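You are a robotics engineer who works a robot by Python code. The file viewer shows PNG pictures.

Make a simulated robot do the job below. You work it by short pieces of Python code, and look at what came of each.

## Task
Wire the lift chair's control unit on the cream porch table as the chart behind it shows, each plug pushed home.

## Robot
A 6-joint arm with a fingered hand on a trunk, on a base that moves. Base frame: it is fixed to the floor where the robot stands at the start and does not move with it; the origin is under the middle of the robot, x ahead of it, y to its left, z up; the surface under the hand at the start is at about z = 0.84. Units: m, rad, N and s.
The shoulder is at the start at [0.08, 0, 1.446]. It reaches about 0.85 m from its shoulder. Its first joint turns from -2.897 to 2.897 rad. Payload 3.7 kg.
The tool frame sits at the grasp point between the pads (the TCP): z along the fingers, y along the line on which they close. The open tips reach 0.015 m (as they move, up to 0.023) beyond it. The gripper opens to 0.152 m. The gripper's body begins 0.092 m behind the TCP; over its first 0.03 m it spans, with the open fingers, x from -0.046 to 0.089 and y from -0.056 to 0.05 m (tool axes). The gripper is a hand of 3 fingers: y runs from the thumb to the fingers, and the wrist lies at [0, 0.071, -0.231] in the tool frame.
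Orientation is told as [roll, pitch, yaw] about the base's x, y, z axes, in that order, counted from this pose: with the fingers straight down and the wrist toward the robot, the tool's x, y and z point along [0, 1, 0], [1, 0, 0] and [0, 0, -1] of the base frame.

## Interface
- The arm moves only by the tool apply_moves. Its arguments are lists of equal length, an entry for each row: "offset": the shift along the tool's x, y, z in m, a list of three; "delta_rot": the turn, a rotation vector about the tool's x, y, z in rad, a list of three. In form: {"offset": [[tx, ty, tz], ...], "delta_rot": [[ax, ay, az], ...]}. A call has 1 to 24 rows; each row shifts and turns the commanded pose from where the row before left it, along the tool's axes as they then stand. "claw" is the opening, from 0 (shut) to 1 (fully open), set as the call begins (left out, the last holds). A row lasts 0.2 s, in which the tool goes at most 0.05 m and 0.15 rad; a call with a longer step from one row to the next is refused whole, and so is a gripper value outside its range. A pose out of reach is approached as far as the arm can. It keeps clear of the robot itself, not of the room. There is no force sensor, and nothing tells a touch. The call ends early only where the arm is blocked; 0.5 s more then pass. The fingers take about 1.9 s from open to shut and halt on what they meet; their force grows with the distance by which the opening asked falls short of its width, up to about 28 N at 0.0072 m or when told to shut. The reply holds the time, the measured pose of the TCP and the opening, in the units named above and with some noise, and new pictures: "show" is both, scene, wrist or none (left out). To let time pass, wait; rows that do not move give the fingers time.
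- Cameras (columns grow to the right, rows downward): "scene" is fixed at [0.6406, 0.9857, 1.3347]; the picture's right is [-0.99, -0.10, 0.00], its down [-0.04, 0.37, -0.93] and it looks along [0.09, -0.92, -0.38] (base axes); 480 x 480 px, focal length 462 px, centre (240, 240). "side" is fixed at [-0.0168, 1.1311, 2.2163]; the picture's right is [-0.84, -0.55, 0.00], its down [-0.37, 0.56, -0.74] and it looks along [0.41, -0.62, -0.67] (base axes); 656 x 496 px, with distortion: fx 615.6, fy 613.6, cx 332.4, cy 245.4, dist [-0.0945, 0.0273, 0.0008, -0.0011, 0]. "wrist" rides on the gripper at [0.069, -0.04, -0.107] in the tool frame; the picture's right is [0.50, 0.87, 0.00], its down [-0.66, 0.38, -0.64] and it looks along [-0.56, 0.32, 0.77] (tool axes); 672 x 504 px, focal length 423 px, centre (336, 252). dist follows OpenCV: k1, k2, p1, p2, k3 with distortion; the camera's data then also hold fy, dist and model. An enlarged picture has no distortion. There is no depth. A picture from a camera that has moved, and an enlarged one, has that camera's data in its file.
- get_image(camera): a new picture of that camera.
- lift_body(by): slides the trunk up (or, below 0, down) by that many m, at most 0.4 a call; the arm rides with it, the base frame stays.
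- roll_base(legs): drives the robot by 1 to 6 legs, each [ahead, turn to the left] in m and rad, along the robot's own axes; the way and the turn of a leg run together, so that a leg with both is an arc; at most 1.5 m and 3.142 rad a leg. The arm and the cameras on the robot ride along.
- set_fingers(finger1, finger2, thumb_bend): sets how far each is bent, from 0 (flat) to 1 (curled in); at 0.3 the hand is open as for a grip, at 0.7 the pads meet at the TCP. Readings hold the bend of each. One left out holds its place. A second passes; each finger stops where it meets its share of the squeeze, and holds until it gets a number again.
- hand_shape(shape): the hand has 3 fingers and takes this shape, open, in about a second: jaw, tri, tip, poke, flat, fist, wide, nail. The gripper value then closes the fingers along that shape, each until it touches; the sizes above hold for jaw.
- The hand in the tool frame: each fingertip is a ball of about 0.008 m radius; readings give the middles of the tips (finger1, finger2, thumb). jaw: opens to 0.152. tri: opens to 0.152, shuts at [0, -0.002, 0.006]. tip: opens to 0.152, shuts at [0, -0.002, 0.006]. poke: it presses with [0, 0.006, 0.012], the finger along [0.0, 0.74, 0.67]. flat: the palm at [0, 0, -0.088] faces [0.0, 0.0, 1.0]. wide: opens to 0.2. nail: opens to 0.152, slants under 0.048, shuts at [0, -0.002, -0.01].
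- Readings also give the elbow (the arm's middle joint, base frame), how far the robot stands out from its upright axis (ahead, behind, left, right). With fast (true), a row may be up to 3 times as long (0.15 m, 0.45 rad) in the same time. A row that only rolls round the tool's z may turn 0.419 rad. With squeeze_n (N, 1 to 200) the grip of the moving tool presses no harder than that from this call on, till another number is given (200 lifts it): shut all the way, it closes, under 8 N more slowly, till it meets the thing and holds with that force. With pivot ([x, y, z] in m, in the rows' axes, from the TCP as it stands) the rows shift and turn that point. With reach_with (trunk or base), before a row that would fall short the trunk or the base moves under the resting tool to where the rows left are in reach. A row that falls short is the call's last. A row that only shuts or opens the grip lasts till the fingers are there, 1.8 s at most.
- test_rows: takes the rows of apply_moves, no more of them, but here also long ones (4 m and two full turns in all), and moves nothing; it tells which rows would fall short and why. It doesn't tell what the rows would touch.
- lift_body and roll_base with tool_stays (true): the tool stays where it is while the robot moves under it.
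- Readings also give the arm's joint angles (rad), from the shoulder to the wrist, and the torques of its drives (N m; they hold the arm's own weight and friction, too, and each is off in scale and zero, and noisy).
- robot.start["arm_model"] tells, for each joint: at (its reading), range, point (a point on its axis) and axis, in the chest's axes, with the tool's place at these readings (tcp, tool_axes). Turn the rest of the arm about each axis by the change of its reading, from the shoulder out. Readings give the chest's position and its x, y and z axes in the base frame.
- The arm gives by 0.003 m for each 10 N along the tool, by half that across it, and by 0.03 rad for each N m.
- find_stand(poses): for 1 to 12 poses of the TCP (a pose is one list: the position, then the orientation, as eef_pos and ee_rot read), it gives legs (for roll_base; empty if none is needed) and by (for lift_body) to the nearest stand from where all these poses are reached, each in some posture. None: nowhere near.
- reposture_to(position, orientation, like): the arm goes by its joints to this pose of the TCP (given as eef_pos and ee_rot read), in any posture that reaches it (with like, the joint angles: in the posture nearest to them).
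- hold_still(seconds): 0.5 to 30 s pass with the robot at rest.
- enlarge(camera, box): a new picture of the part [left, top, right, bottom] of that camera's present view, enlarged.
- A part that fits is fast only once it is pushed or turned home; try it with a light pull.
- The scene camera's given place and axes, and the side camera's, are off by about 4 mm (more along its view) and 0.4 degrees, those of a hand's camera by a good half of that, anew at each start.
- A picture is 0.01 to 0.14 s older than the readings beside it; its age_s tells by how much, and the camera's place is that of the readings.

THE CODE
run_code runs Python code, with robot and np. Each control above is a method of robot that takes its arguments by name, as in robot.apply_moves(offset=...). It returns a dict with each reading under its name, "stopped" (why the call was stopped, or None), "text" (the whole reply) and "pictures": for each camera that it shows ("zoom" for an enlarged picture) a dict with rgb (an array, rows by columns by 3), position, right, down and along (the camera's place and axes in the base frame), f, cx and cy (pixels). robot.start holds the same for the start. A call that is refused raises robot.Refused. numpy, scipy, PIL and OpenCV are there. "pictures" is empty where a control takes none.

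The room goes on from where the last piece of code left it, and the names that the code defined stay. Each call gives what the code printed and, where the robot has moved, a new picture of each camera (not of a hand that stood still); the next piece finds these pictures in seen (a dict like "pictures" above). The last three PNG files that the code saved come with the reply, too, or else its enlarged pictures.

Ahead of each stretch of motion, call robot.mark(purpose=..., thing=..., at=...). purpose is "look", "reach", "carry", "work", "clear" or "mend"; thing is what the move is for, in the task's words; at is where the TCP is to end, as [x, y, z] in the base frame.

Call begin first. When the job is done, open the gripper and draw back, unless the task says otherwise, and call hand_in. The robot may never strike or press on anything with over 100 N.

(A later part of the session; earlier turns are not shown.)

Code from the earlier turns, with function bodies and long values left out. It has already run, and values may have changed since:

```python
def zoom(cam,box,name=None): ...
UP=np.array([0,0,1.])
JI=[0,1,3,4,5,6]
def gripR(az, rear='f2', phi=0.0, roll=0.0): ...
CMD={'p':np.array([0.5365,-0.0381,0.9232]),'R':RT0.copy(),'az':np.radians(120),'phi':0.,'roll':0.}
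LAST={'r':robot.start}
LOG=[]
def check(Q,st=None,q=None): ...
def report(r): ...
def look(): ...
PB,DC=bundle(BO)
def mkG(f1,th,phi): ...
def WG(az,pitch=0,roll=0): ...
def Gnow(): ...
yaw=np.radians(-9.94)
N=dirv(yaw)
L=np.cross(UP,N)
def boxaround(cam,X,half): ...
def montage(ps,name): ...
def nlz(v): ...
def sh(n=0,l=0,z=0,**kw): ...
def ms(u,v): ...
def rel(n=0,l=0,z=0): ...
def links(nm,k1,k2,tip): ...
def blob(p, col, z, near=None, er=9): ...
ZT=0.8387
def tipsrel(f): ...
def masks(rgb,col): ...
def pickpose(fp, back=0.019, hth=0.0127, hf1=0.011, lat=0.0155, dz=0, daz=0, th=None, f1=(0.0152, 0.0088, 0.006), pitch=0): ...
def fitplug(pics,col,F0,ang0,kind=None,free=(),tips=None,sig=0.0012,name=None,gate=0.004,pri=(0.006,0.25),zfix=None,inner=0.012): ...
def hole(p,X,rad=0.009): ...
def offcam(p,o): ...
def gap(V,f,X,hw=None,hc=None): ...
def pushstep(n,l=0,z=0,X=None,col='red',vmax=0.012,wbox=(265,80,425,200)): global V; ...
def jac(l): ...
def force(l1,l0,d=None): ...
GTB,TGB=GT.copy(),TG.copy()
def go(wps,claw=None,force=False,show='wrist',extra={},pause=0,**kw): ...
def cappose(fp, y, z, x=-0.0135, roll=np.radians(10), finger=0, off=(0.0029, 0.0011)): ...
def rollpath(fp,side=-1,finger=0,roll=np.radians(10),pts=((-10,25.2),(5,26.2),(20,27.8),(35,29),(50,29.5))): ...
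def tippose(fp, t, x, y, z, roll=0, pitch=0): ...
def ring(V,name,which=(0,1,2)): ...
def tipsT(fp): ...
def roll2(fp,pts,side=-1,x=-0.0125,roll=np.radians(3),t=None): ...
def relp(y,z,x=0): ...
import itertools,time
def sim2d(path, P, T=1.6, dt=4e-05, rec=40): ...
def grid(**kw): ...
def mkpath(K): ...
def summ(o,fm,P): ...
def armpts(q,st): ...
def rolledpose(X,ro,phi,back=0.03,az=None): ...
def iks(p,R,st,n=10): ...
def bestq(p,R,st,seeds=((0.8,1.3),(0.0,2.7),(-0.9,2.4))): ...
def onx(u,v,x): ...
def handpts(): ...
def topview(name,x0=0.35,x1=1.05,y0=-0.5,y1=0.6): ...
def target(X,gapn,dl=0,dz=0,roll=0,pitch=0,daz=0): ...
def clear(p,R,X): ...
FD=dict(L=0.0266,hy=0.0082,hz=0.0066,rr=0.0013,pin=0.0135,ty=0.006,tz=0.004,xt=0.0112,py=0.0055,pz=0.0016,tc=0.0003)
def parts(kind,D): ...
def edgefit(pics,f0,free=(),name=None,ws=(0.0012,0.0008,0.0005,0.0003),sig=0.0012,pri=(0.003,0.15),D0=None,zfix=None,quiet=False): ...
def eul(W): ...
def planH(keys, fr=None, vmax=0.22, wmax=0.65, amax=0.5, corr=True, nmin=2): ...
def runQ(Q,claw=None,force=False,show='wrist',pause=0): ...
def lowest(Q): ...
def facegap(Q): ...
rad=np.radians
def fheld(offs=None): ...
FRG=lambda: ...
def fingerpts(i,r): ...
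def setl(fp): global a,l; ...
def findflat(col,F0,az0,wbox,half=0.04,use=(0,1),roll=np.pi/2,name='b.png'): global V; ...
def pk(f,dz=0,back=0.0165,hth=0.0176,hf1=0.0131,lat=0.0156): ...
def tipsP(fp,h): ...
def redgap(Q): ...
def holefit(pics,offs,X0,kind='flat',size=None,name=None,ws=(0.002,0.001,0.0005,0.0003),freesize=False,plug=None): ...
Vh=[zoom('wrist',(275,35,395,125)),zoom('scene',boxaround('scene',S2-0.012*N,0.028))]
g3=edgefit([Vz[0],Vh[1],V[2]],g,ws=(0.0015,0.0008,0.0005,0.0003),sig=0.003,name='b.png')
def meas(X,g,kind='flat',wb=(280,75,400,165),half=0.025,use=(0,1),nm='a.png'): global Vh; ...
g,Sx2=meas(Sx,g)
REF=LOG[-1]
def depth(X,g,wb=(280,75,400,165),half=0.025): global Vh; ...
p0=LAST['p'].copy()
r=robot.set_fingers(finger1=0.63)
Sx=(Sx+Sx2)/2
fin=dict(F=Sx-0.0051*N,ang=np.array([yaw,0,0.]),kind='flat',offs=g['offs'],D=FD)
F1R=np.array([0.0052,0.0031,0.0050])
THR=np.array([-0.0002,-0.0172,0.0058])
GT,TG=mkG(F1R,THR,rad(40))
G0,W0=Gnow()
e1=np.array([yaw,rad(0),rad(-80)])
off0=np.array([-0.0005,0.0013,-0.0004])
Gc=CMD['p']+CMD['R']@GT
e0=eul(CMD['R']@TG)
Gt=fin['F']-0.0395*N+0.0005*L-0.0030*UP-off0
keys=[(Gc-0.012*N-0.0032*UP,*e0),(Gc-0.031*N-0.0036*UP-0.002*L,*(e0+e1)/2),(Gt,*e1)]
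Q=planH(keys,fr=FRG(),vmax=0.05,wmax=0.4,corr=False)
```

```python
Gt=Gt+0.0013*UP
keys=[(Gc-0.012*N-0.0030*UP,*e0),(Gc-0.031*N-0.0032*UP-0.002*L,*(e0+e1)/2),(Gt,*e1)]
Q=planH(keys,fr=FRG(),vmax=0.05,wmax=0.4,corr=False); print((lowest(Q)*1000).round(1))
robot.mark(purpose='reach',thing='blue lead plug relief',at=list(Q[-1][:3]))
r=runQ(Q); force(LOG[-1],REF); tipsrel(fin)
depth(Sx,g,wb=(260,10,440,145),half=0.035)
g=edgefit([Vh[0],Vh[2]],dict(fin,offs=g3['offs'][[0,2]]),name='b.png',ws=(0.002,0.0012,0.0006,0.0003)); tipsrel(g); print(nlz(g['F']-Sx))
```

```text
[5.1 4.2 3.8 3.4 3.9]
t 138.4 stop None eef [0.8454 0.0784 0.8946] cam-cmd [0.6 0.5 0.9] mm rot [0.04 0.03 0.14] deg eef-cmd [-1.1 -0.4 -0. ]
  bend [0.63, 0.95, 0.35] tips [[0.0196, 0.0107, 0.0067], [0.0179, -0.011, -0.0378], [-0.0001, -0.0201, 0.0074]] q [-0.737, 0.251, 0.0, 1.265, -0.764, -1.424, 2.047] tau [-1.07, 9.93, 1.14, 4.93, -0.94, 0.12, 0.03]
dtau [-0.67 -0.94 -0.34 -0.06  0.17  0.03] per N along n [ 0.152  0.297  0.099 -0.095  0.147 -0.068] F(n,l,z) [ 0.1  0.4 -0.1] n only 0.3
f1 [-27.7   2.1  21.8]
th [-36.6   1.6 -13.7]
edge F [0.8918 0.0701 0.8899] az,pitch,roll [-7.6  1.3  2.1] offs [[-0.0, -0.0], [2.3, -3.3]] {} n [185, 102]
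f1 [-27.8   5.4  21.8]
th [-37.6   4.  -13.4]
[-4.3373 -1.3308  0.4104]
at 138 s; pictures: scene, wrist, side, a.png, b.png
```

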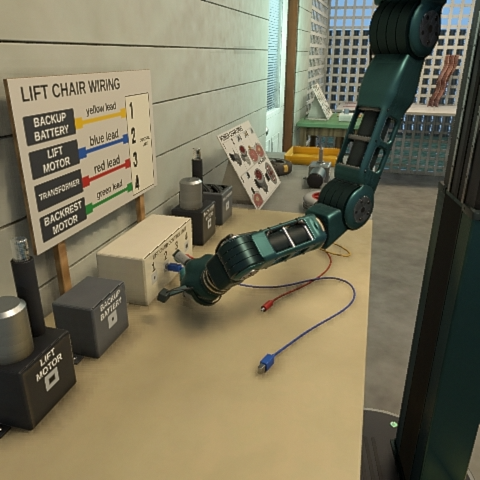

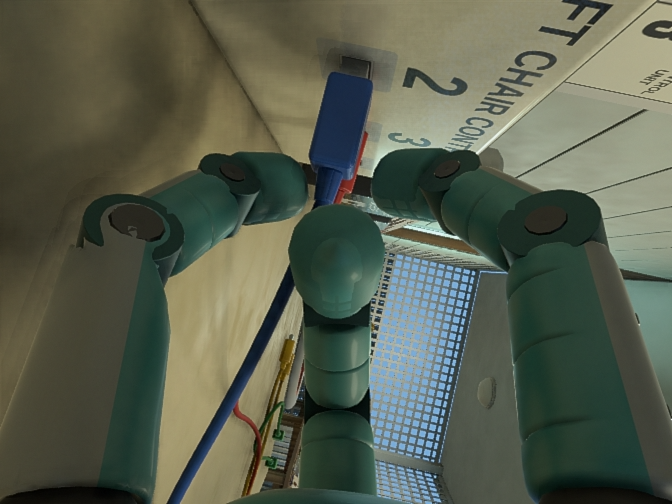

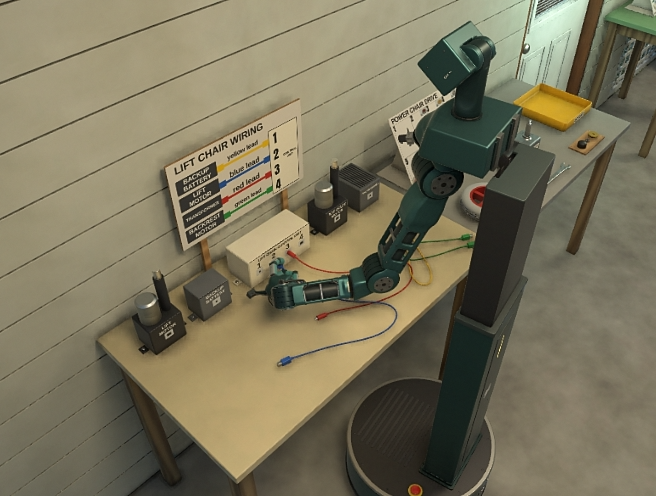

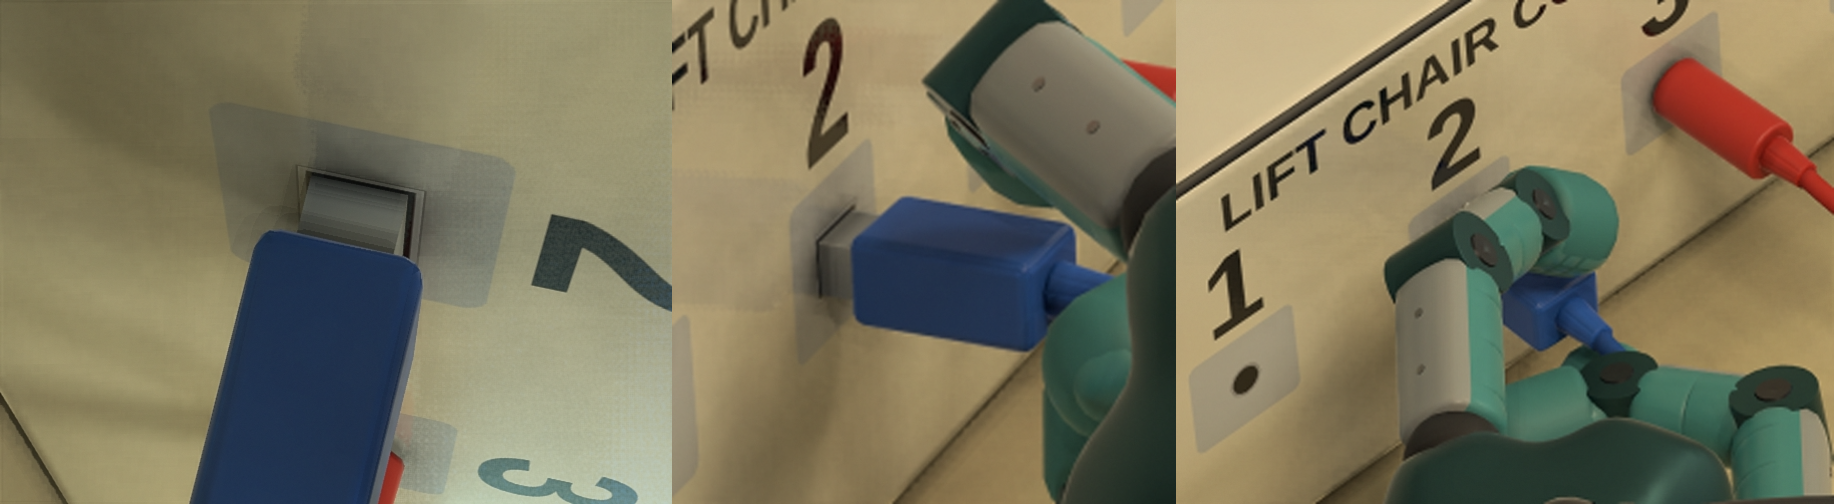

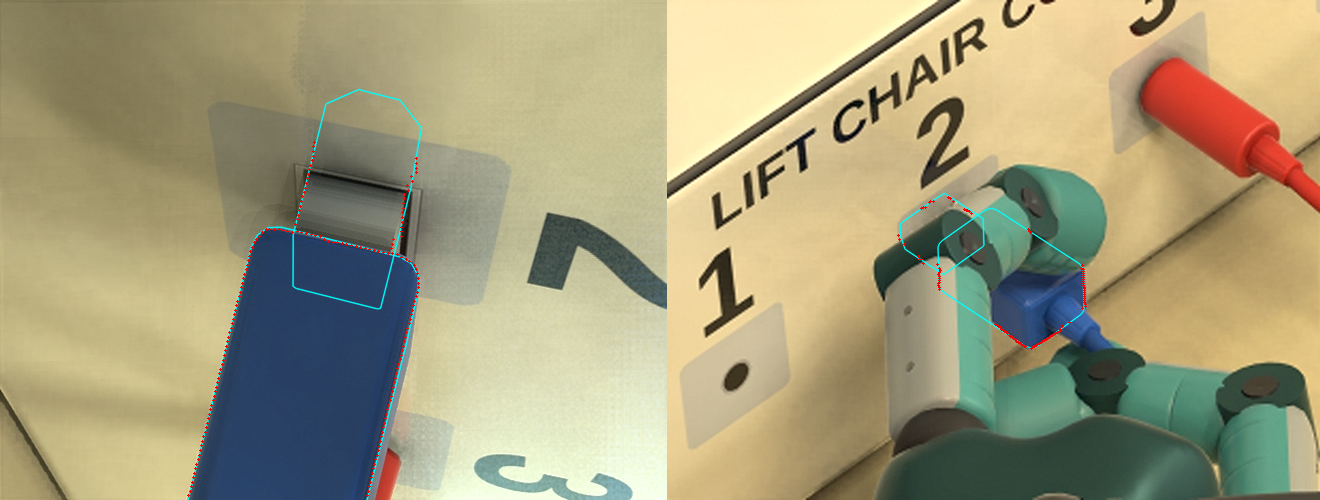

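```python
g=edgefit([Vh[0],Vh[1]],dict(fin,offs=np.array([[0,0,0],[0.001,-0.001,0]])),name='b.png',ws=(0.002,0.0012,0.0006,0.0003),sig=0.003); tipsrel(g); print(nlz(g['F']-Sx))
F1P={0.68:(0.0103,0.0058,0.0062),0.70:(0.0072,0.0042,0.0056),0.71:(0.0056,0.0032,0.0048),0.72:(0.004,0.0023,0.0036),0.73:(0.0022,0.0012,0.0023),0.75:(-0.0015,-0.001,0.0)}
for k,t in F1P.items(): print(k,(g['W'].T@(LAST['p']+LAST['R']@np.array(t)-g['F'])*1000).round(1))
```

```text
edge F [0.8919 0.0671 0.8895] az,pitch,roll [-12.3   0.8   1.6] offs [[0.0, 0.0], [0.8, -3.7]] {} n [184, 233]
f1 [-29.    5.8  22. ]
th [-38.5   3.9 -13.3]
[-3.6814 -4.2436  0.0692]
0.68 [-35.4   2.3  14.4]
0.7 [-37.9   1.4  12. ]
0.71 [-39.4   1.3  10.7]
0.72 [-41.2   1.5   9.5]
0.73 [-43.3   1.8   8.1]
0.75 [-47.2   2.    5.2]
at 138 s; pictures: b.png
```

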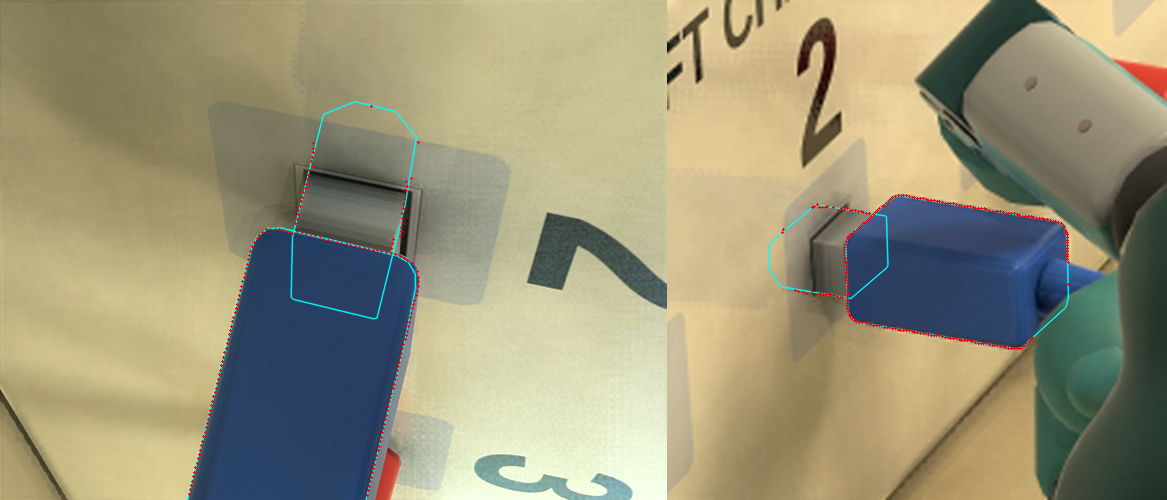

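```python
F1R=np.array([0.0040,0.0023,0.0036]); THR=np.array([-0.0001,-0.0201,0.0074])
GT,TG=mkG(F1R,THR,rad(40)); G0,W0=Gnow(); print(nlz(G0-fin['F']),np.degrees(eul(W0)))
Gt=fin['F']+0.0006*N-0.0372*N+0.0003*L-0.0003*UP
Q=planH([(Gt,yaw,0,rad(-87))],fr=FRG(),vmax=0.03,wmax=0.3); print(check(Q),(lowest(Q)*1000).round(1),redgap(Q),facegap(Q).min())
assert lowest(Q).min()>0.003
r=runQ(Q)
r=robot.set_fingers(finger1=0.72); report(r); look(); tipsrel(fin); REF=LOG[-1]
depth(Sx,g,wb=(250,40,470,205),half=0.035)
```

```text
[-38.2575   0.1685  -2.3451] [-11.4926   7.9357 -82.5437]
{'n': 3, 'margin': 0.482, 'err': 0.0, 'jump': 0.06, 'q': array([-0.71,  0.29,  1.26, -0.69, -1.53,  1.89])} [4.9 6.2 7.3] [44. 44. 44.] 0.0475898858860036
t 139.4 stop None eef [0.8475 0.0787 0.8986] cam-cmd [-0.6  1.  -0.1] mm rot [-0.14  0.31 -0.15] deg eef-cmd [-2.  -0.2  1.1]
  bend [0.63, 0.95, 0.35] tips [[0.0196, 0.0107, 0.0067], [0.0179, -0.011, -0.0378], [-0.0001, -0.0201, 0.0074]] q [-0.717, 0.291, 0.0, 1.253, -0.689, -1.532, 1.895] tau [0.27, 10.91, 1.11, 4.63, -0.85, 0.03, 0.2]
t 140.5 stop None eef [0.8476 0.0787 0.8986] eef-cmd [-1.9 -0.2  1.1]
  bend [0.72, 0.95, 0.35] tips [[0.0025, 0.0019, 0.0025], [0.0179, -0.011, -0.0378], [-0.0001, -0.0201, 0.0074]] q [-0.717, 0.291, 0.0, 1.251, -0.689, -1.532, 1.897] tau [-0.3, 9.64, 0.93, 5.37, -0.94, 0.0, 0.1]
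cam-cmd [-0.4  1.  -0.1] rot [-0.09  0.25 -0.18]
f1 [-39.6   0.1   9.8]
th [-37.8   1.2 -12.8]
at 141 s; pictures: scene, wrist, side, a.png
```

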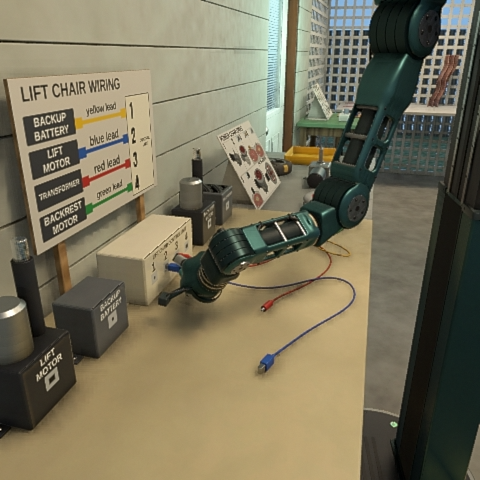

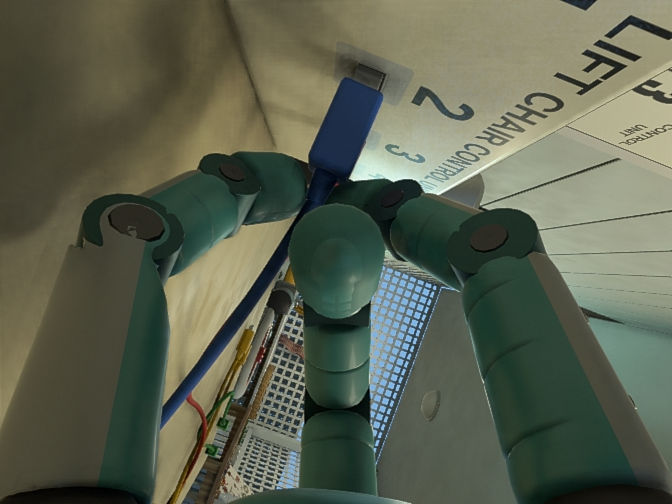

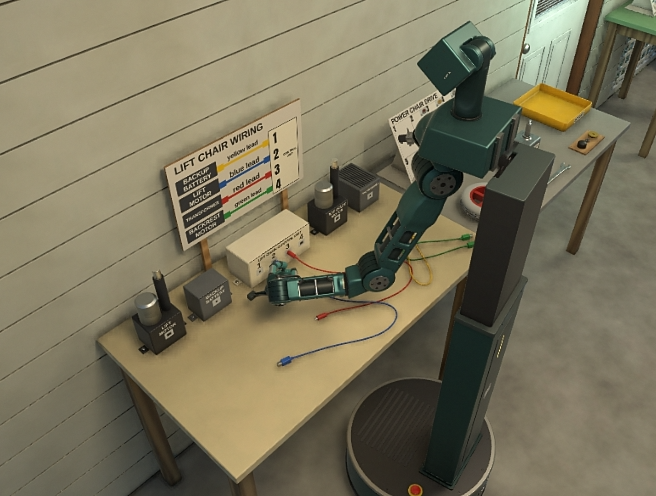

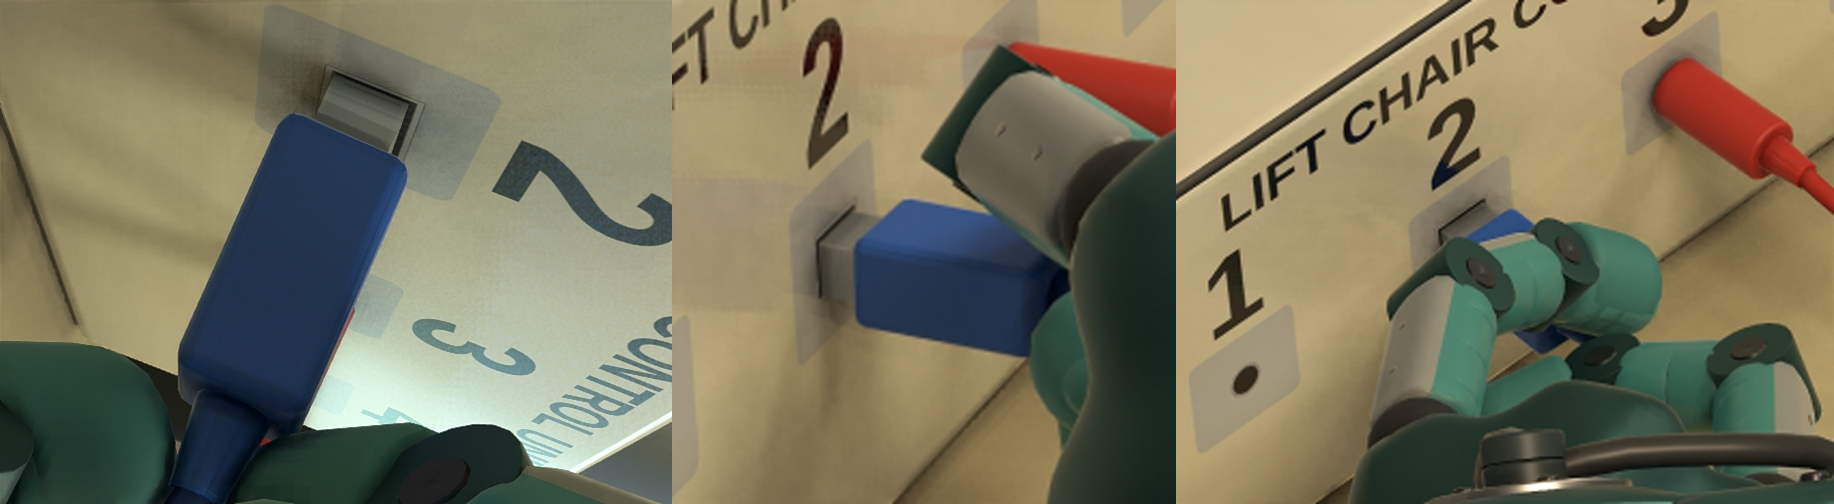

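```python
p0=LAST['p'].copy()
robot.mark(purpose='work',thing='blue lead plug into socket 2',at=list(CMD['p']+0.015*N))
r=go([rel(4,0,1.3),rel(15,0,1.3)],vmax=0.018); force(LOG[-1],REF); print('moved',nlz(LAST['p']-p0).round(1)); tipsrel(fin)
depth(Sx,g,wb=(250,50,470,215),half=0.035)
```

```text
t 141.9 stop None eef [0.8545 0.0778 0.8999] cam-cmd [-8.6  1.4  0.2] mm rot [-0.3   0.54 -0.56] deg eef-cmd [-9.8  1.5  1.1]
  bend [0.73, 0.95, 0.35] tips [[0.0011, 0.0, 0.0023], [0.0179, -0.011, -0.0378], [0.0003, -0.0207, 0.0072]] q [-0.696, 0.319, 0.0, 1.215, -0.686, -1.522, 1.887] tau [2.75, 15.29, 0.63, 6.72, -1.69, 2.45, -1.47]
dtau [ 3.05  5.65  1.35 -0.75  2.45 -1.57] per N along n [ 0.151  0.312  0.11  -0.101  0.158 -0.07 ] F(n,l,z) [17.   0.5 -3.5] n only 15.6
moved [ 6.9 -1.   1.7]
f1 [-33.8  -1.1   9.3]
th [-30.8   0.5 -11.7]
at 142 s; pictures: scene, wrist, side, a.png
```

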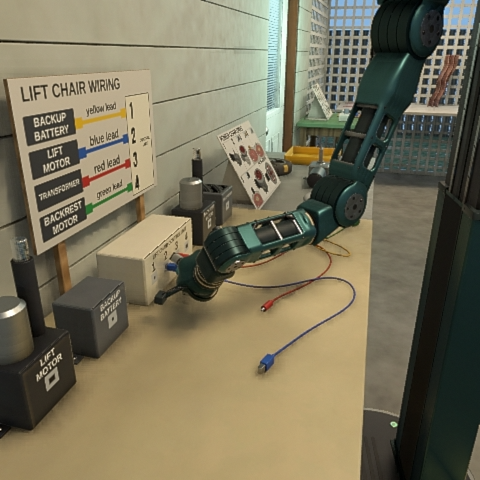

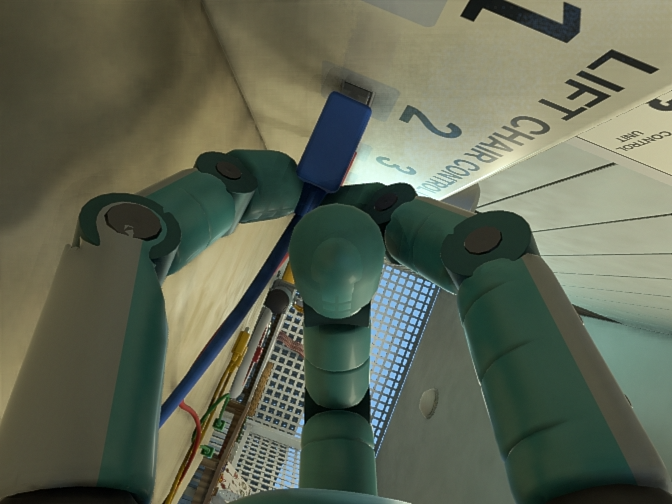

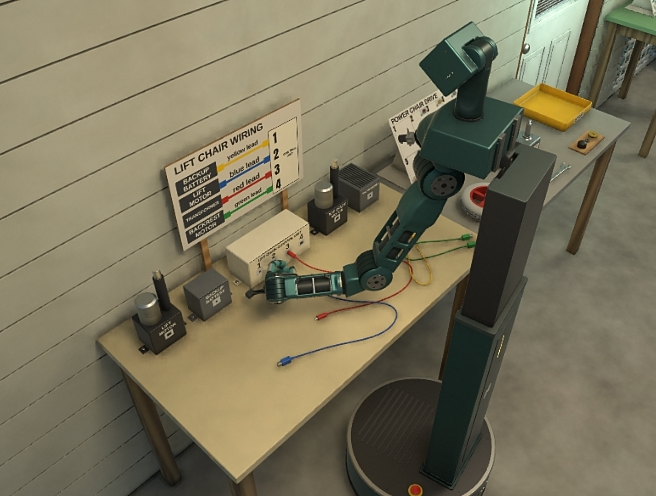

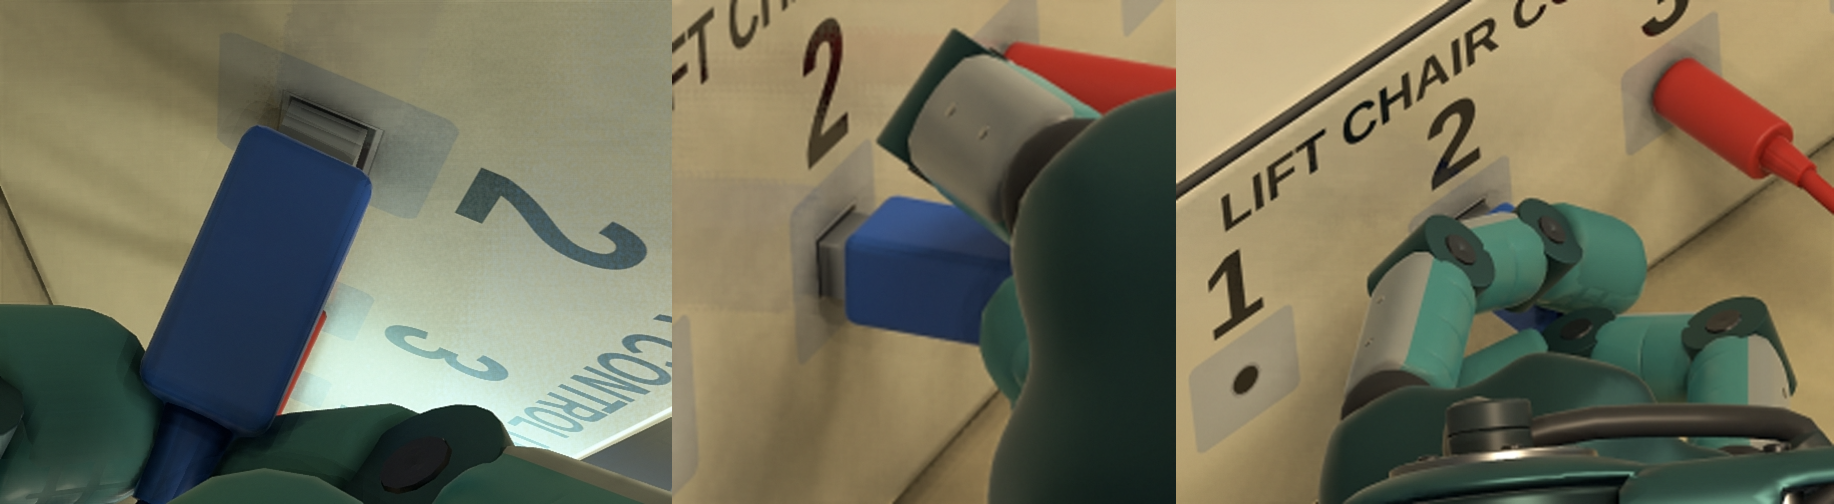

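```python
p0=LAST['p'].copy()
r=go([rel(1,0.3,1.5),rel(7,0.3,1.5)],vmax=0.015); force(LOG[-1],REF); print('moved',nlz(LAST['p']-p0).round(1)); tipsrel(fin)
depth(Sx,g,wb=(250,50,470,215),half=0.035)
```

```text
t 142.9 stop None eef [0.8604 0.0759 0.9002] cam-cmd [-10.2   0.4  -0.5] mm rot [-0.25  0.93 -0.58] deg eef-cmd [-10.8   0.5  -0.1]
  bend [0.73, 0.95, 0.35] tips [[0.0021, 0.0007, 0.0015], [0.0179, -0.011, -0.0378], [0.0003, -0.0207, 0.0072]] q [-0.682, 0.335, 0.0, 1.196, -0.681, -1.517, 1.878] tau [2.64, 16.73, 1.07, 7.77, -2.23, 3.21, -1.94]
dtau [ 2.94  7.09  2.4  -1.29  3.21 -2.04] per N along n [ 0.15   0.317  0.113 -0.101  0.159 -0.07 ] F(n,l,z) [20.9  1.7 -2.3] n only 20.7
moved [ 5.5 -1.   0.7]
f1 [-28.   -1.1  11.1]
th [-25.4  -0.4 -10.9]
at 143 s; pictures: scene, wrist, side, a.png
```

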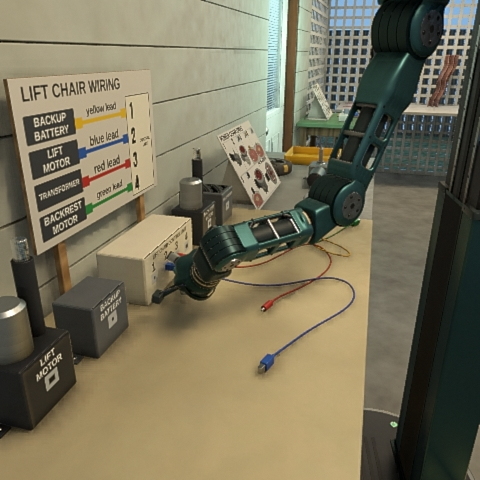

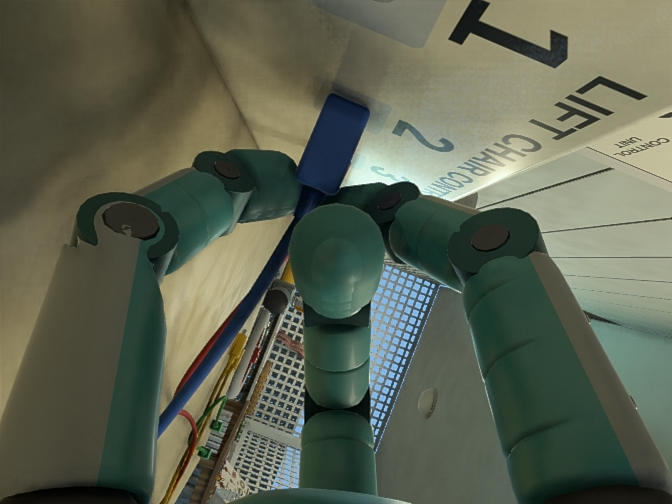

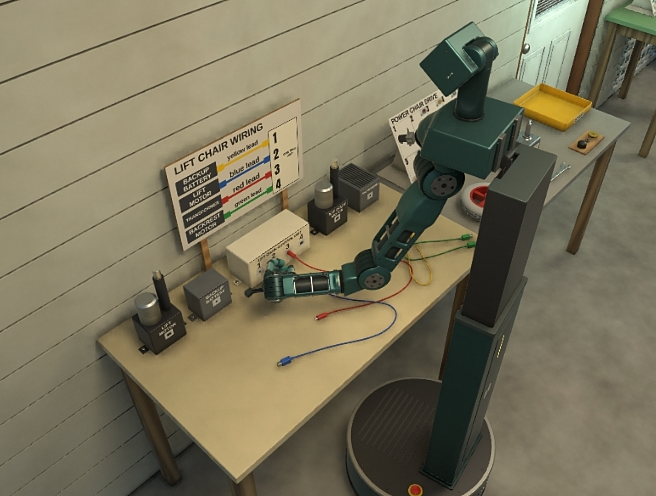

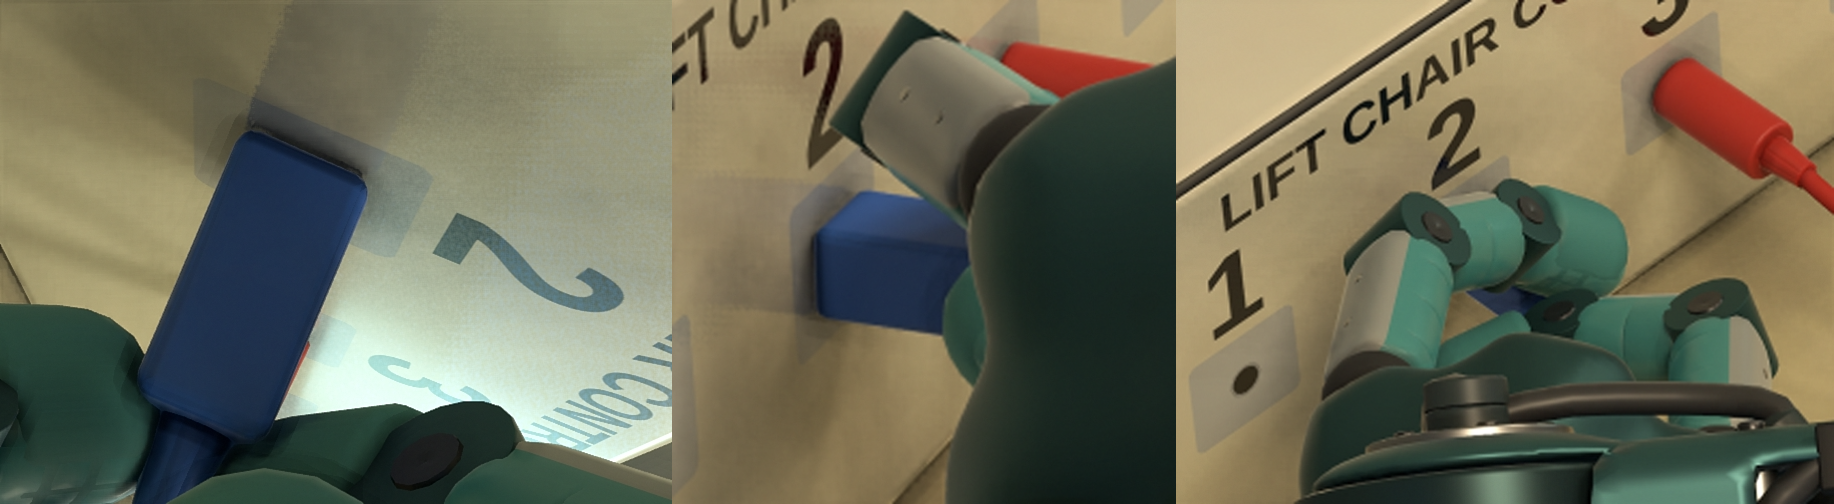

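```python
Xs=Sx-0.004*N
zb=lambda: [zoom('scene',boxaround('scene',Xs,0.016)),zoom('wrist',(300,65,412,149))]
Z0=zb()
r=go([rel(2.5,0,0)],vmax=0.015); force(LOG[-1],REF)
Z1=zb()
montage([Z0[0],Z1[0],Z1[1]],'a.png')
def shiftpx(p,q,col):
    a_,b_=masks(p['rgb'],col)[0],masks(q['rgb'],col)[0]; rows=[i for i in range(a_.shape[0]) if a_[i].any() and b_[i].any()]
    d=np.median([a_[i].argmax()-b_[i].argmax() for i in rows]); return d/p['f']*np.linalg.norm(Xs-p['position'])*1000
print('front edge advanced mm',shiftpx(Z0[0],Z1[0],'blue'))
```

```text
t 143.5 stop None eef [0.8607 0.0761 0.9007] cam-cmd [-12.4   1.6   0.6] mm rot [-0.37  0.97 -0.73] deg eef-cmd [-13.    1.1   0.4]
  bend [0.74, 0.95, 0.35] tips [[0.0007, 0.0006, 0.0011], [0.0179, -0.011, -0.0378], [-0.0008, -0.022, 0.0072]] q [-0.681, 0.34, 0.0, 1.187, -0.681, -1.515, 1.88] tau [3.75, 19.23, 0.47, 7.7, -2.35, 4.41, -2.47]
dtau [ 4.05  9.59  2.33 -1.41  4.41 -2.57] per N along n [ 0.151  0.318  0.113 -0.101  0.159 -0.071] F(n,l,z) [28.1  2.1 -4.9] n only 26.8
front edge advanced mm 0.0
at 144 s; pictures: scene, wrist, side, a.png
```

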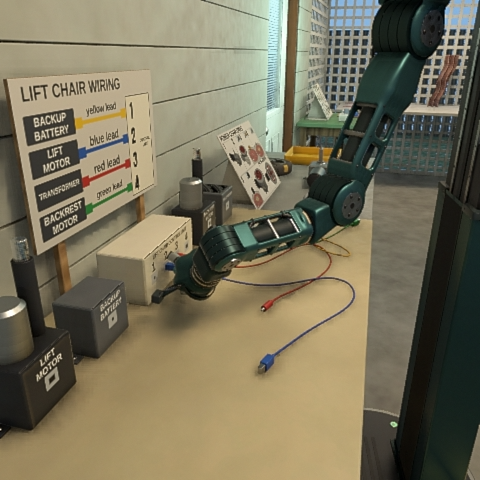

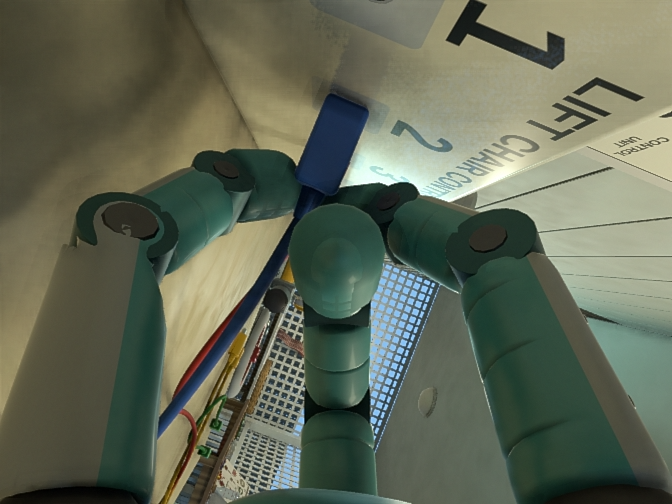

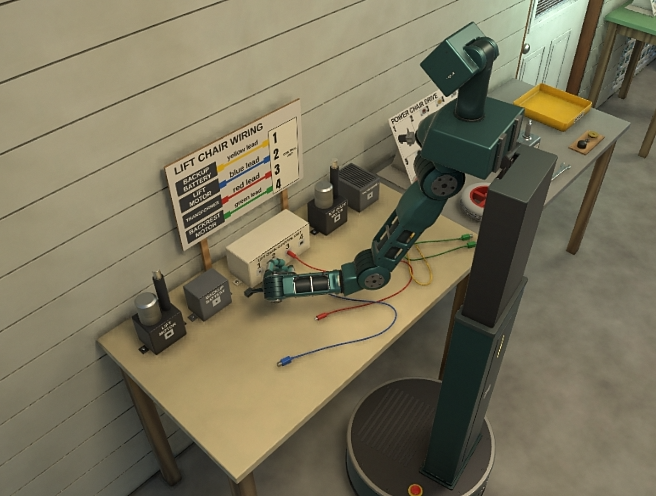

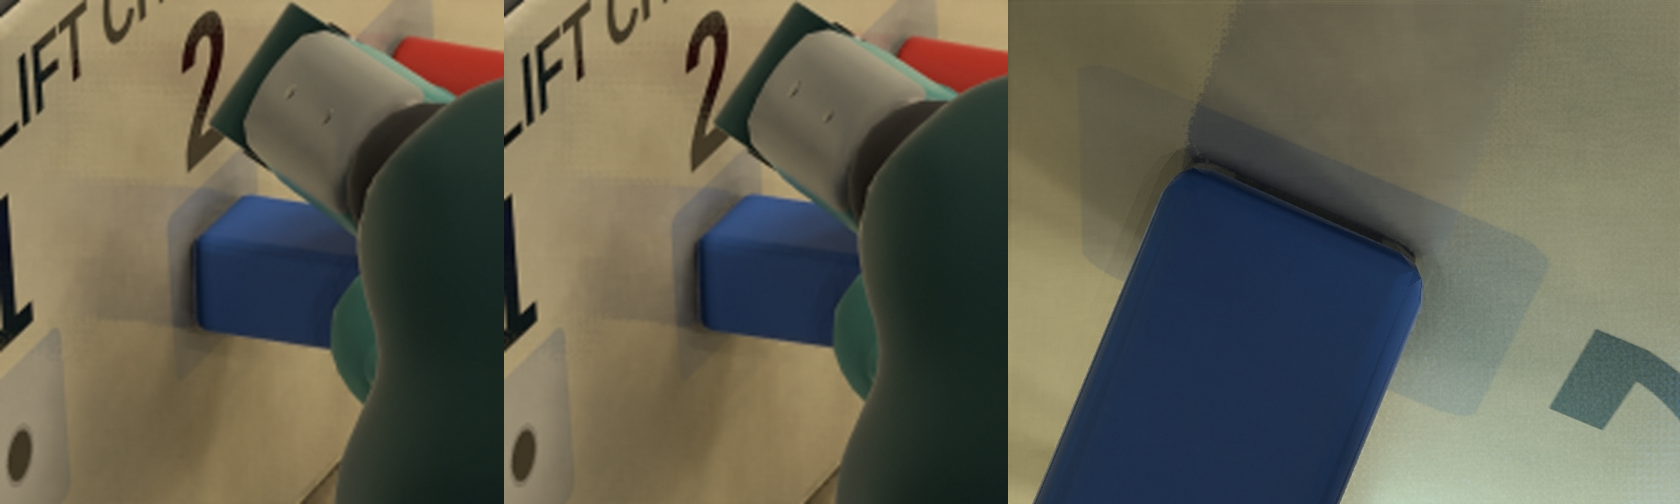

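```python
r=go([rel(-19,0,-0.8)],vmax=0.03); force(LOG[-1],REF); tipsrel(fin)
Z2=zb(); montage([Z1[0],Z2[0],Z2[1]],'a.png'); print('front edge advanced mm',shiftpx(Z1[0],Z2[0],'blue'))
```

```text
t 144.8 stop None eef [0.8555 0.0786 0.8998] cam-cmd [ 2.   0.7 -0.4] mm rot [-0.11  0.25 -0.18] deg eef-cmd [0.6 0.3 0.3]
  bend [0.72, 0.95, 0.35] tips [[0.0045, 0.003, 0.0032], [0.0179, -0.011, -0.0378], [0.0001, -0.0193, 0.007]] q [-0.703, 0.307, 0.0, 1.241, -0.689, -1.525, 1.885] tau [-0.92, 9.85, 1.54, 4.95, -0.96, -0.02, 0.09]
dtau [-0.62  0.21 -0.42 -0.02 -0.02 -0.01] per N along n [ 0.152  0.308  0.106 -0.099  0.157 -0.07 ] F(n,l,z) [-0.7  0.6  0.5] n only -0.1
f1 [-29.7   0.8  12.8]
th [-30.    1.7 -10.2]
front edge advanced mm 0.0
at 145 s; pictures: scene, wrist, side, a.png
```

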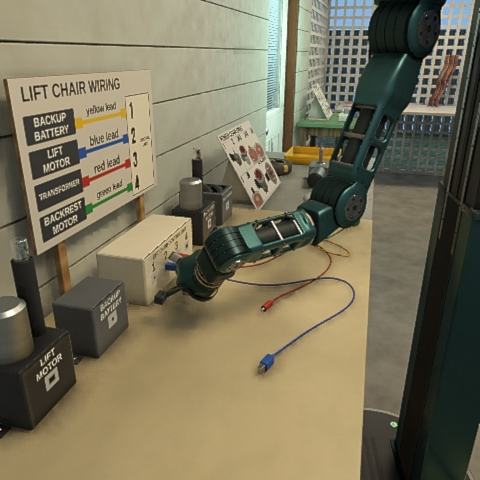

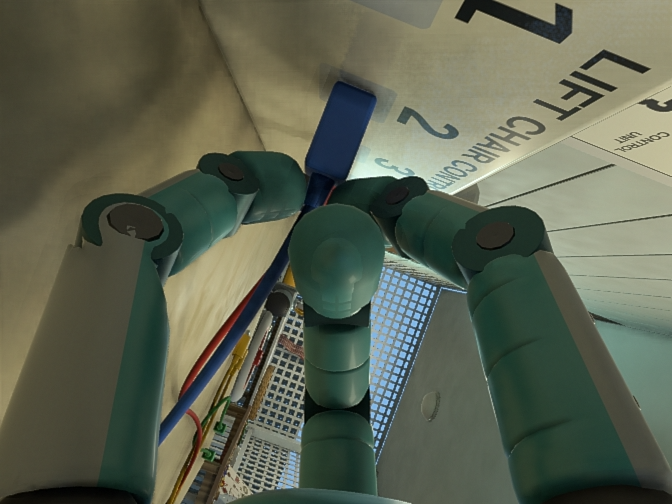

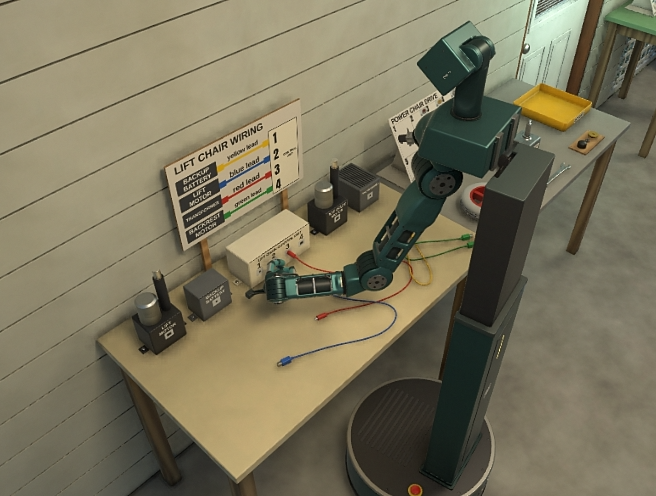

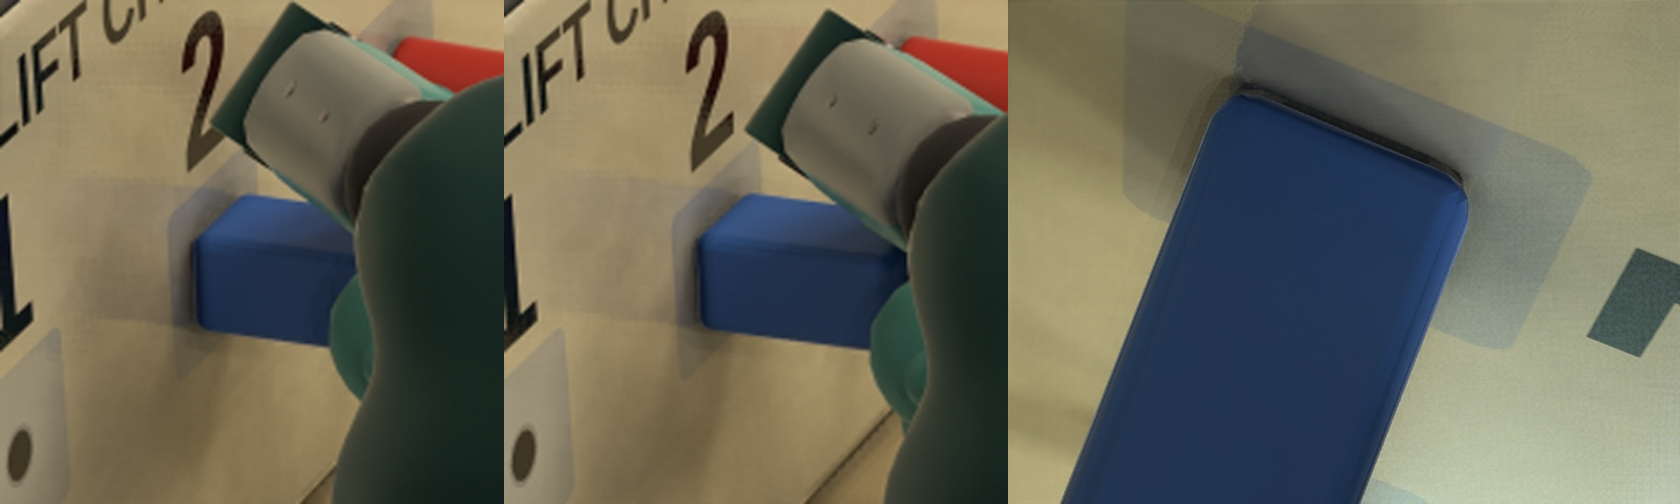

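```python
def hp(G,az,phi=28,ro=0):
    R=gripR(rad(az),'f2',rad(phi),rad(ro)); return np.array(G)-R@GTB,R
yd=np.degrees(yaw)
JOBS={'b2':hp((0.665,0.325,0.852),63),'b2up':hp((0.675,0.33,0.90),50),'lm':hp(PB['lm']-0.03*N+0.005*UP,yd+15,31),'lm2':hp(PB['lm']-0.036*N,yd+12,31),
 'bb':hp(PB['bb']-0.03*N+0.005*UP,yd+15,28),'s1':hp(PB['s1']-0.03*N,yd+15),'s4':hp(PB['s4']-0.03*N,yd+15),'tr':hp(PB['tr']-0.03*N,yd+15),
 'red':hp((0.665,0.142,0.852),63),'yA':hp((0.645,-0.295,0.852),-48),'yB':hp((0.612,-0.325,0.852),-48),'g1':hp((0.462,-0.395,0.852),-122),'g2':hp((0.432,-0.375,0.852),-122),'bmL':rolledpose(PB['bm'],-80,40)}
def marg(k,st):
    p,R=JOBS[k]; return bestq(p,R,st,((-0.9,2.4),) if k=='bmL' else ((0.8,1.3),(0.0,2.7),(1.3,0.6)))[0]
t0=time.time()
for cz in (1.37,1.46):
  for x,y in ((0.351,0),(0.35,0.1),(0.30,0.1),(0.36,0.2),(0.30,0.2),(0.25,0.2),(0.32,0.28),(0.26,0.28),(0.28,-0.08),(0.22,-0.08)):
    st=(x,y,0,cz); print(st,{k:round(float(marg(k,st)),2) for k in JOBS if marg(k,st)>0})
print(time.time()-t0)
```

```text
(0.351, 0, 0, 1.37) {'b2': 0.67, 'b2up': 0.54, 'bb': 0.63, 's1': 0.73, 's4': 0.56, 'tr': 0.16, 'red': 0.07, 'yA': 0.63, 'yB': 0.56, 'g1': 0.23, 'g2': 0.39, 'bmL': 0.86}
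(0.35, 0.1, 0, 1.37) {'b2': 0.38, 'b2up': 0.4, 'lm': 0.55, 'lm2': 0.41, 'bb': 0.88, 's1': 0.72, 's4': 0.37, 'yA': 0.63, 'yB': 0.55, 'g1': 0.33, 'g2': 0.45, 'bmL': 0.96}
(0.3, 0.1, 0, 1.37) {'b2': 0.33, 'b2up': 0.47, 'lm': 0.74, 'lm2': 0.57, 'bb': 0.97, 's1': 0.81, 's4': 0.46, 'yA': 0.75, 'yB': 0.67, 'g1': 0.11, 'g2': 0.22, 'bmL': 1.11}
(0.36, 0.2, 0, 1.37) {'b2up': 0.14, 'lm': 0.78, 'lm2': 0.67, 'bb': 0.77, 's1': 0.54, 's4': 0.24, 'yA': 0.65, 'yB': 0.62, 'g1': 0.44, 'g2': 0.55, 'bmL': 1.16}
(0.3, 0.2, 0, 1.37) {'b2': 0.02, 'b2up': 0.15, 'lm': 0.93, 'lm2': 0.82, 'bb': 0.94, 's1': 0.63, 's4': 0.38, 'yA': 0.78, 'yB': 0.74, 'g1': 0.18, 'g2': 0.3, 'bmL': 1.18}
(0.25, 0.2, 0, 1.37) {'b2': 0.05, 'b2up': 0.17, 'lm': 0.84, 'lm2': 0.86, 'bb': 1.0, 's1': 0.71, 's4': 0.5, 'yA': 0.89, 'yB': 0.83, 'g2': 0.09, 'bmL': 0.96}
(0.32, 0.28, 0, 1.37) {'lm': 1.06, 'lm2': 0.97, 'bb': 0.78, 's1': 0.48, 's4': 0.34, 'g2': 0.47, 'bmL': 0.93}
(0.26, 0.28, 0, 1.37) {'lm': 1.11, 'lm2': 1.11, 'bb': 0.86, 's1': 0.6, 'bmL': 0.56}
(0.28, -0.08, 0, 1.37) {'b2': 0.76, 'b2up': 0.85, 'bb': 0.67, 's1': 0.94, 's4': 0.8, 'tr': 0.28, 'red': 0.31, 'yA': 0.55, 'yB': 0.55, 'bmL': 1.07}
(0.22, -0.08, 0, 1.37) {'b2': 0.73, 'b2up': 0.83, 's1': 1.07, 's4': 0.86, 'tr': 0.44, 'red': 0.31, 'yA': 0.66, 'yB': 0.65, 'bmL': 1.19}
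(0.351, 0, 0, 1.46) {'b2': 0.86, 'b2up': 0.87, 'bb': 0.82, 's1': 1.07, 's4': 0.76, 'red': 0.25, 'yA': 0.88, 'yB': 0.74, 'g1': 0.13, 'g2': 0.42, 'bmL': 1.07}
(0.35, 0.1, 0, 1.46) {'b2': 0.55, 'b2up': 0.73, 'lm': 0.47, 'lm2': 0.41, 'bb': 1.14, 's1': 0.99, 's4': 0.56, 'yA': 0.83, 'yB': 0.75, 'g1': 0.3, 'g2': 0.53, 'bmL': 1.08}
(0.3, 0.1, 0, 1.46) {'b2': 0.51, 'b2up': 0.66, 'bb': 1.05, 's1': 1.03, 's4': 0.65, 'red': 0.0, 'yA': 0.95, 'yB': 0.87, 'g2': 0.11, 'bmL': 0.88}
(0.36, 0.2, 0, 1.46) {'b2': 0.19, 'b2up': 0.32, 'lm': 1.06, 'lm2': 0.89, 'bb': 1.11, 's1': 0.74, 's4': 0.44, 'yA': 0.51, 'g2': 0.67, 'bmL': 0.81}
(0.3, 0.2, 0, 1.46) {'b2': 0.21, 'b2up': 0.33, 'lm': 0.65, 'lm2': 0.65, 'bb': 1.16, 's1': 0.83, 's4': 0.6, 'g2': 0.11, 'bmL': 0.04}
(0.25, 0.2, 0, 1.46) {'b2': 0.25, 'b2up': 0.34, 'bb': 0.84, 's1': 0.86}
(0.32, 0.28, 0, 1.46) {'b2up': 0.05, 'lm': 1.03, 'lm2': 1.03, 'bb': 1.0, 's1': 0.67}
(0.26, 0.28, 0, 1.46) {'b2': 0.06, 'b2up': 0.12, 'lm': 0.51, 'lm2': 0.55, 'bb': 0.9, 's1': 0.64, 'red': 0.04}
(0.28, -0.08, 0, 1.46) {'b2': 0.95, 'b2up': 1.08, 's1': 1.05, 's4': 1.02, 'tr': 0.32, 'red': 0.5, 'yA': 0.9, 'yB': 0.91, 'bmL': 0.75}
(0.22, -0.08, 0, 1.46) {'b2': 0.52, 'b2up': 1.03, 's1': 0.58, 's4': 1.02, 'red': 0.5, 'yA': 1.03, 'yB': 1.02, 'g1': 0.18, 'g2': 0.2, 'bmL': 0.46}
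18.22148847579956
at 145 s; pictures: none, as the robot has not moved
```

```python
for st in ((0.351,0,0,1.32),(0.351,0,0,1.27),(0.351,0,0,1.22),(0.351,0,rad(35),1.37),(0.351,0,rad(35),1.33),(0.39,0.015,rad(40),1.37),(0.39,0.015,rad(40),1.34)):
    print(np.round(st,2),{k:round(float(marg(k,st)),2) for k in JOBS if marg(k,st)>0})
    for k in ('lm','lm2'): 
        q=bestq(*JOBS[k],st,((0.8,1.3),(0.0,2.7)))[1]; print('   ',k,None if q is None else (q[JI].round(2),(armpts(q,st)[2:,2]-ZT).round(2)))
```

```text
[0.35 0.   0.   1.32] {'b2': 0.55, 'b2up': 0.39, 'lm': 0.28, 'lm2': 0.11, 'bb': 0.58, 's1': 0.58, 's4': 0.45, 'tr': 0.05, 'yA': 0.46, 'yB': 0.45, 'g1': 0.26, 'g2': 0.39, 'bmL': 0.66}
    lm (array([-0.84,  0.79,  0.79, -0.1 , -0.53,  2.72]), array([0.27, 0.23, 0.23, 0.2 ]))
    lm2 (array([-0.87,  0.8 ,  0.75, -0.25, -0.51,  2.89]), array([0.27, 0.23, 0.23, 0.2 ]))
[0.35 0.   0.   1.27] {'b2': 0.43, 'b2up': 0.27, 'lm': 0.31, 'lm2': 0.19, 'bb': 0.54, 's1': 0.46, 's4': 0.33, 'yA': 0.3, 'yB': 0.34, 'g1': 0.28, 'g2': 0.26, 'bmL': 0.48}
    lm (array([-0.84,  0.79,  0.99, -0.08, -0.72,  2.69]), array([0.22, 0.2 , 0.23, 0.2 ]))
    lm2 (array([-0.87,  0.79,  0.97, -0.18, -0.71,  2.81]), array([0.22, 0.2 , 0.23, 0.2 ]))
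[0.35 0.   0.   1.22] {'b2': 0.3, 'b2up': 0.17, 'lm': 0.32, 'lm2': 0.23, 'bb': 0.51, 's1': 0.36, 's4': 0.21, 'yA': 0.17, 'yB': 0.22, 'g1': 0.2, 'g2': 0.12, 'bmL': 0.33}
    lm (array([-0.84,  0.82,  1.12, -0.07, -0.88,  2.68]), array([0.17, 0.17, 0.23, 0.2 ]))
    lm2 (array([-0.87,  0.82,  1.1 , -0.16, -0.87,  2.77]), array([0.17, 0.17, 0.23, 0.2 ]))
[0.35 0.   0.61 1.37] {'b2': 0.53, 'b2up': 0.49, 'lm': 0.45, 'lm2': 0.25, 'bb': 0.77, 's1': 0.76, 's4': 0.49, 'yA': 0.69, 'yB': 0.58, 'g1': 0.21, 'g2': 0.35, 'bmL': 0.93}
    lm (array([-0.15,  0.72,  0.75,  0.05, -0.41,  2.55]), array([0.3 , 0.25, 0.23, 0.2 ]))
    lm2 (array([-0.18,  0.72,  0.72, -0.13, -0.39,  2.76]), array([0.3 , 0.25, 0.23, 0.2 ]))
[0.35 0.   0.61 1.33] {'b2': 0.44, 'b2up': 0.37, 'lm': 0.44, 'lm2': 0.29, 'bb': 0.71, 's1': 0.64, 's4': 0.4, 'tr': 0.23, 'yA': 0.59, 'yB': 0.5, 'g1': 0.24, 'g2': 0.35, 'bmL': 0.77}
    lm (array([-0.15,  0.69,  0.96,  0.03, -0.59,  2.57]), array([0.25, 0.22, 0.23, 0.2 ]))
    lm2 (array([-0.18,  0.69,  0.94, -0.09, -0.57,  2.71]), array([0.25, 0.22, 0.23, 0.2 ]))
[0.39 0.02 0.7  1.37] {'b2': 0.52, 'b2up': 0.39, 'lm': 0.4, 'lm2': 0.25, 'bb': 0.76, 's1': 0.64, 's4': 0.39, 'yA': 0.58, 'yB': 0.49, 'g1': 0.4, 'g2': 0.54, 'bmL': 0.87}
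    lm (array([-0.08,  0.54,  1.09,  0.  , -0.57,  2.6 ]), array([0.26, 0.23, 0.23, 0.2 ]))
    lm2 (array([-0.11,  0.54,  1.07, -0.13, -0.55,  2.76]), array([0.26, 0.22, 0.23, 0.2 ]))
[0.39 0.02 0.7  1.34] {'b2': 0.46, 'b2up': 0.29, 'lm': 0.4, 'lm2': 0.27, 'bb': 0.71, 's1': 0.55, 's4': 0.33, 'yA': 0.52, 'yB': 0.43, 'g1': 0.4, 'g2': 0.52, 'bmL': 0.74}
    lm (array([-0.08,  0.53,  1.2 ,  0.  , -0.68,  2.6 ]), array([0.23, 0.2 , 0.23, 0.2 ]))
    lm2 (array([-0.11,  0.53,  1.19, -0.11, -0.67,  2.73]), array([0.23, 0.2 , 0.23, 0.2 ]))
at 145 s; pictures: none, as the robot has not moved
```

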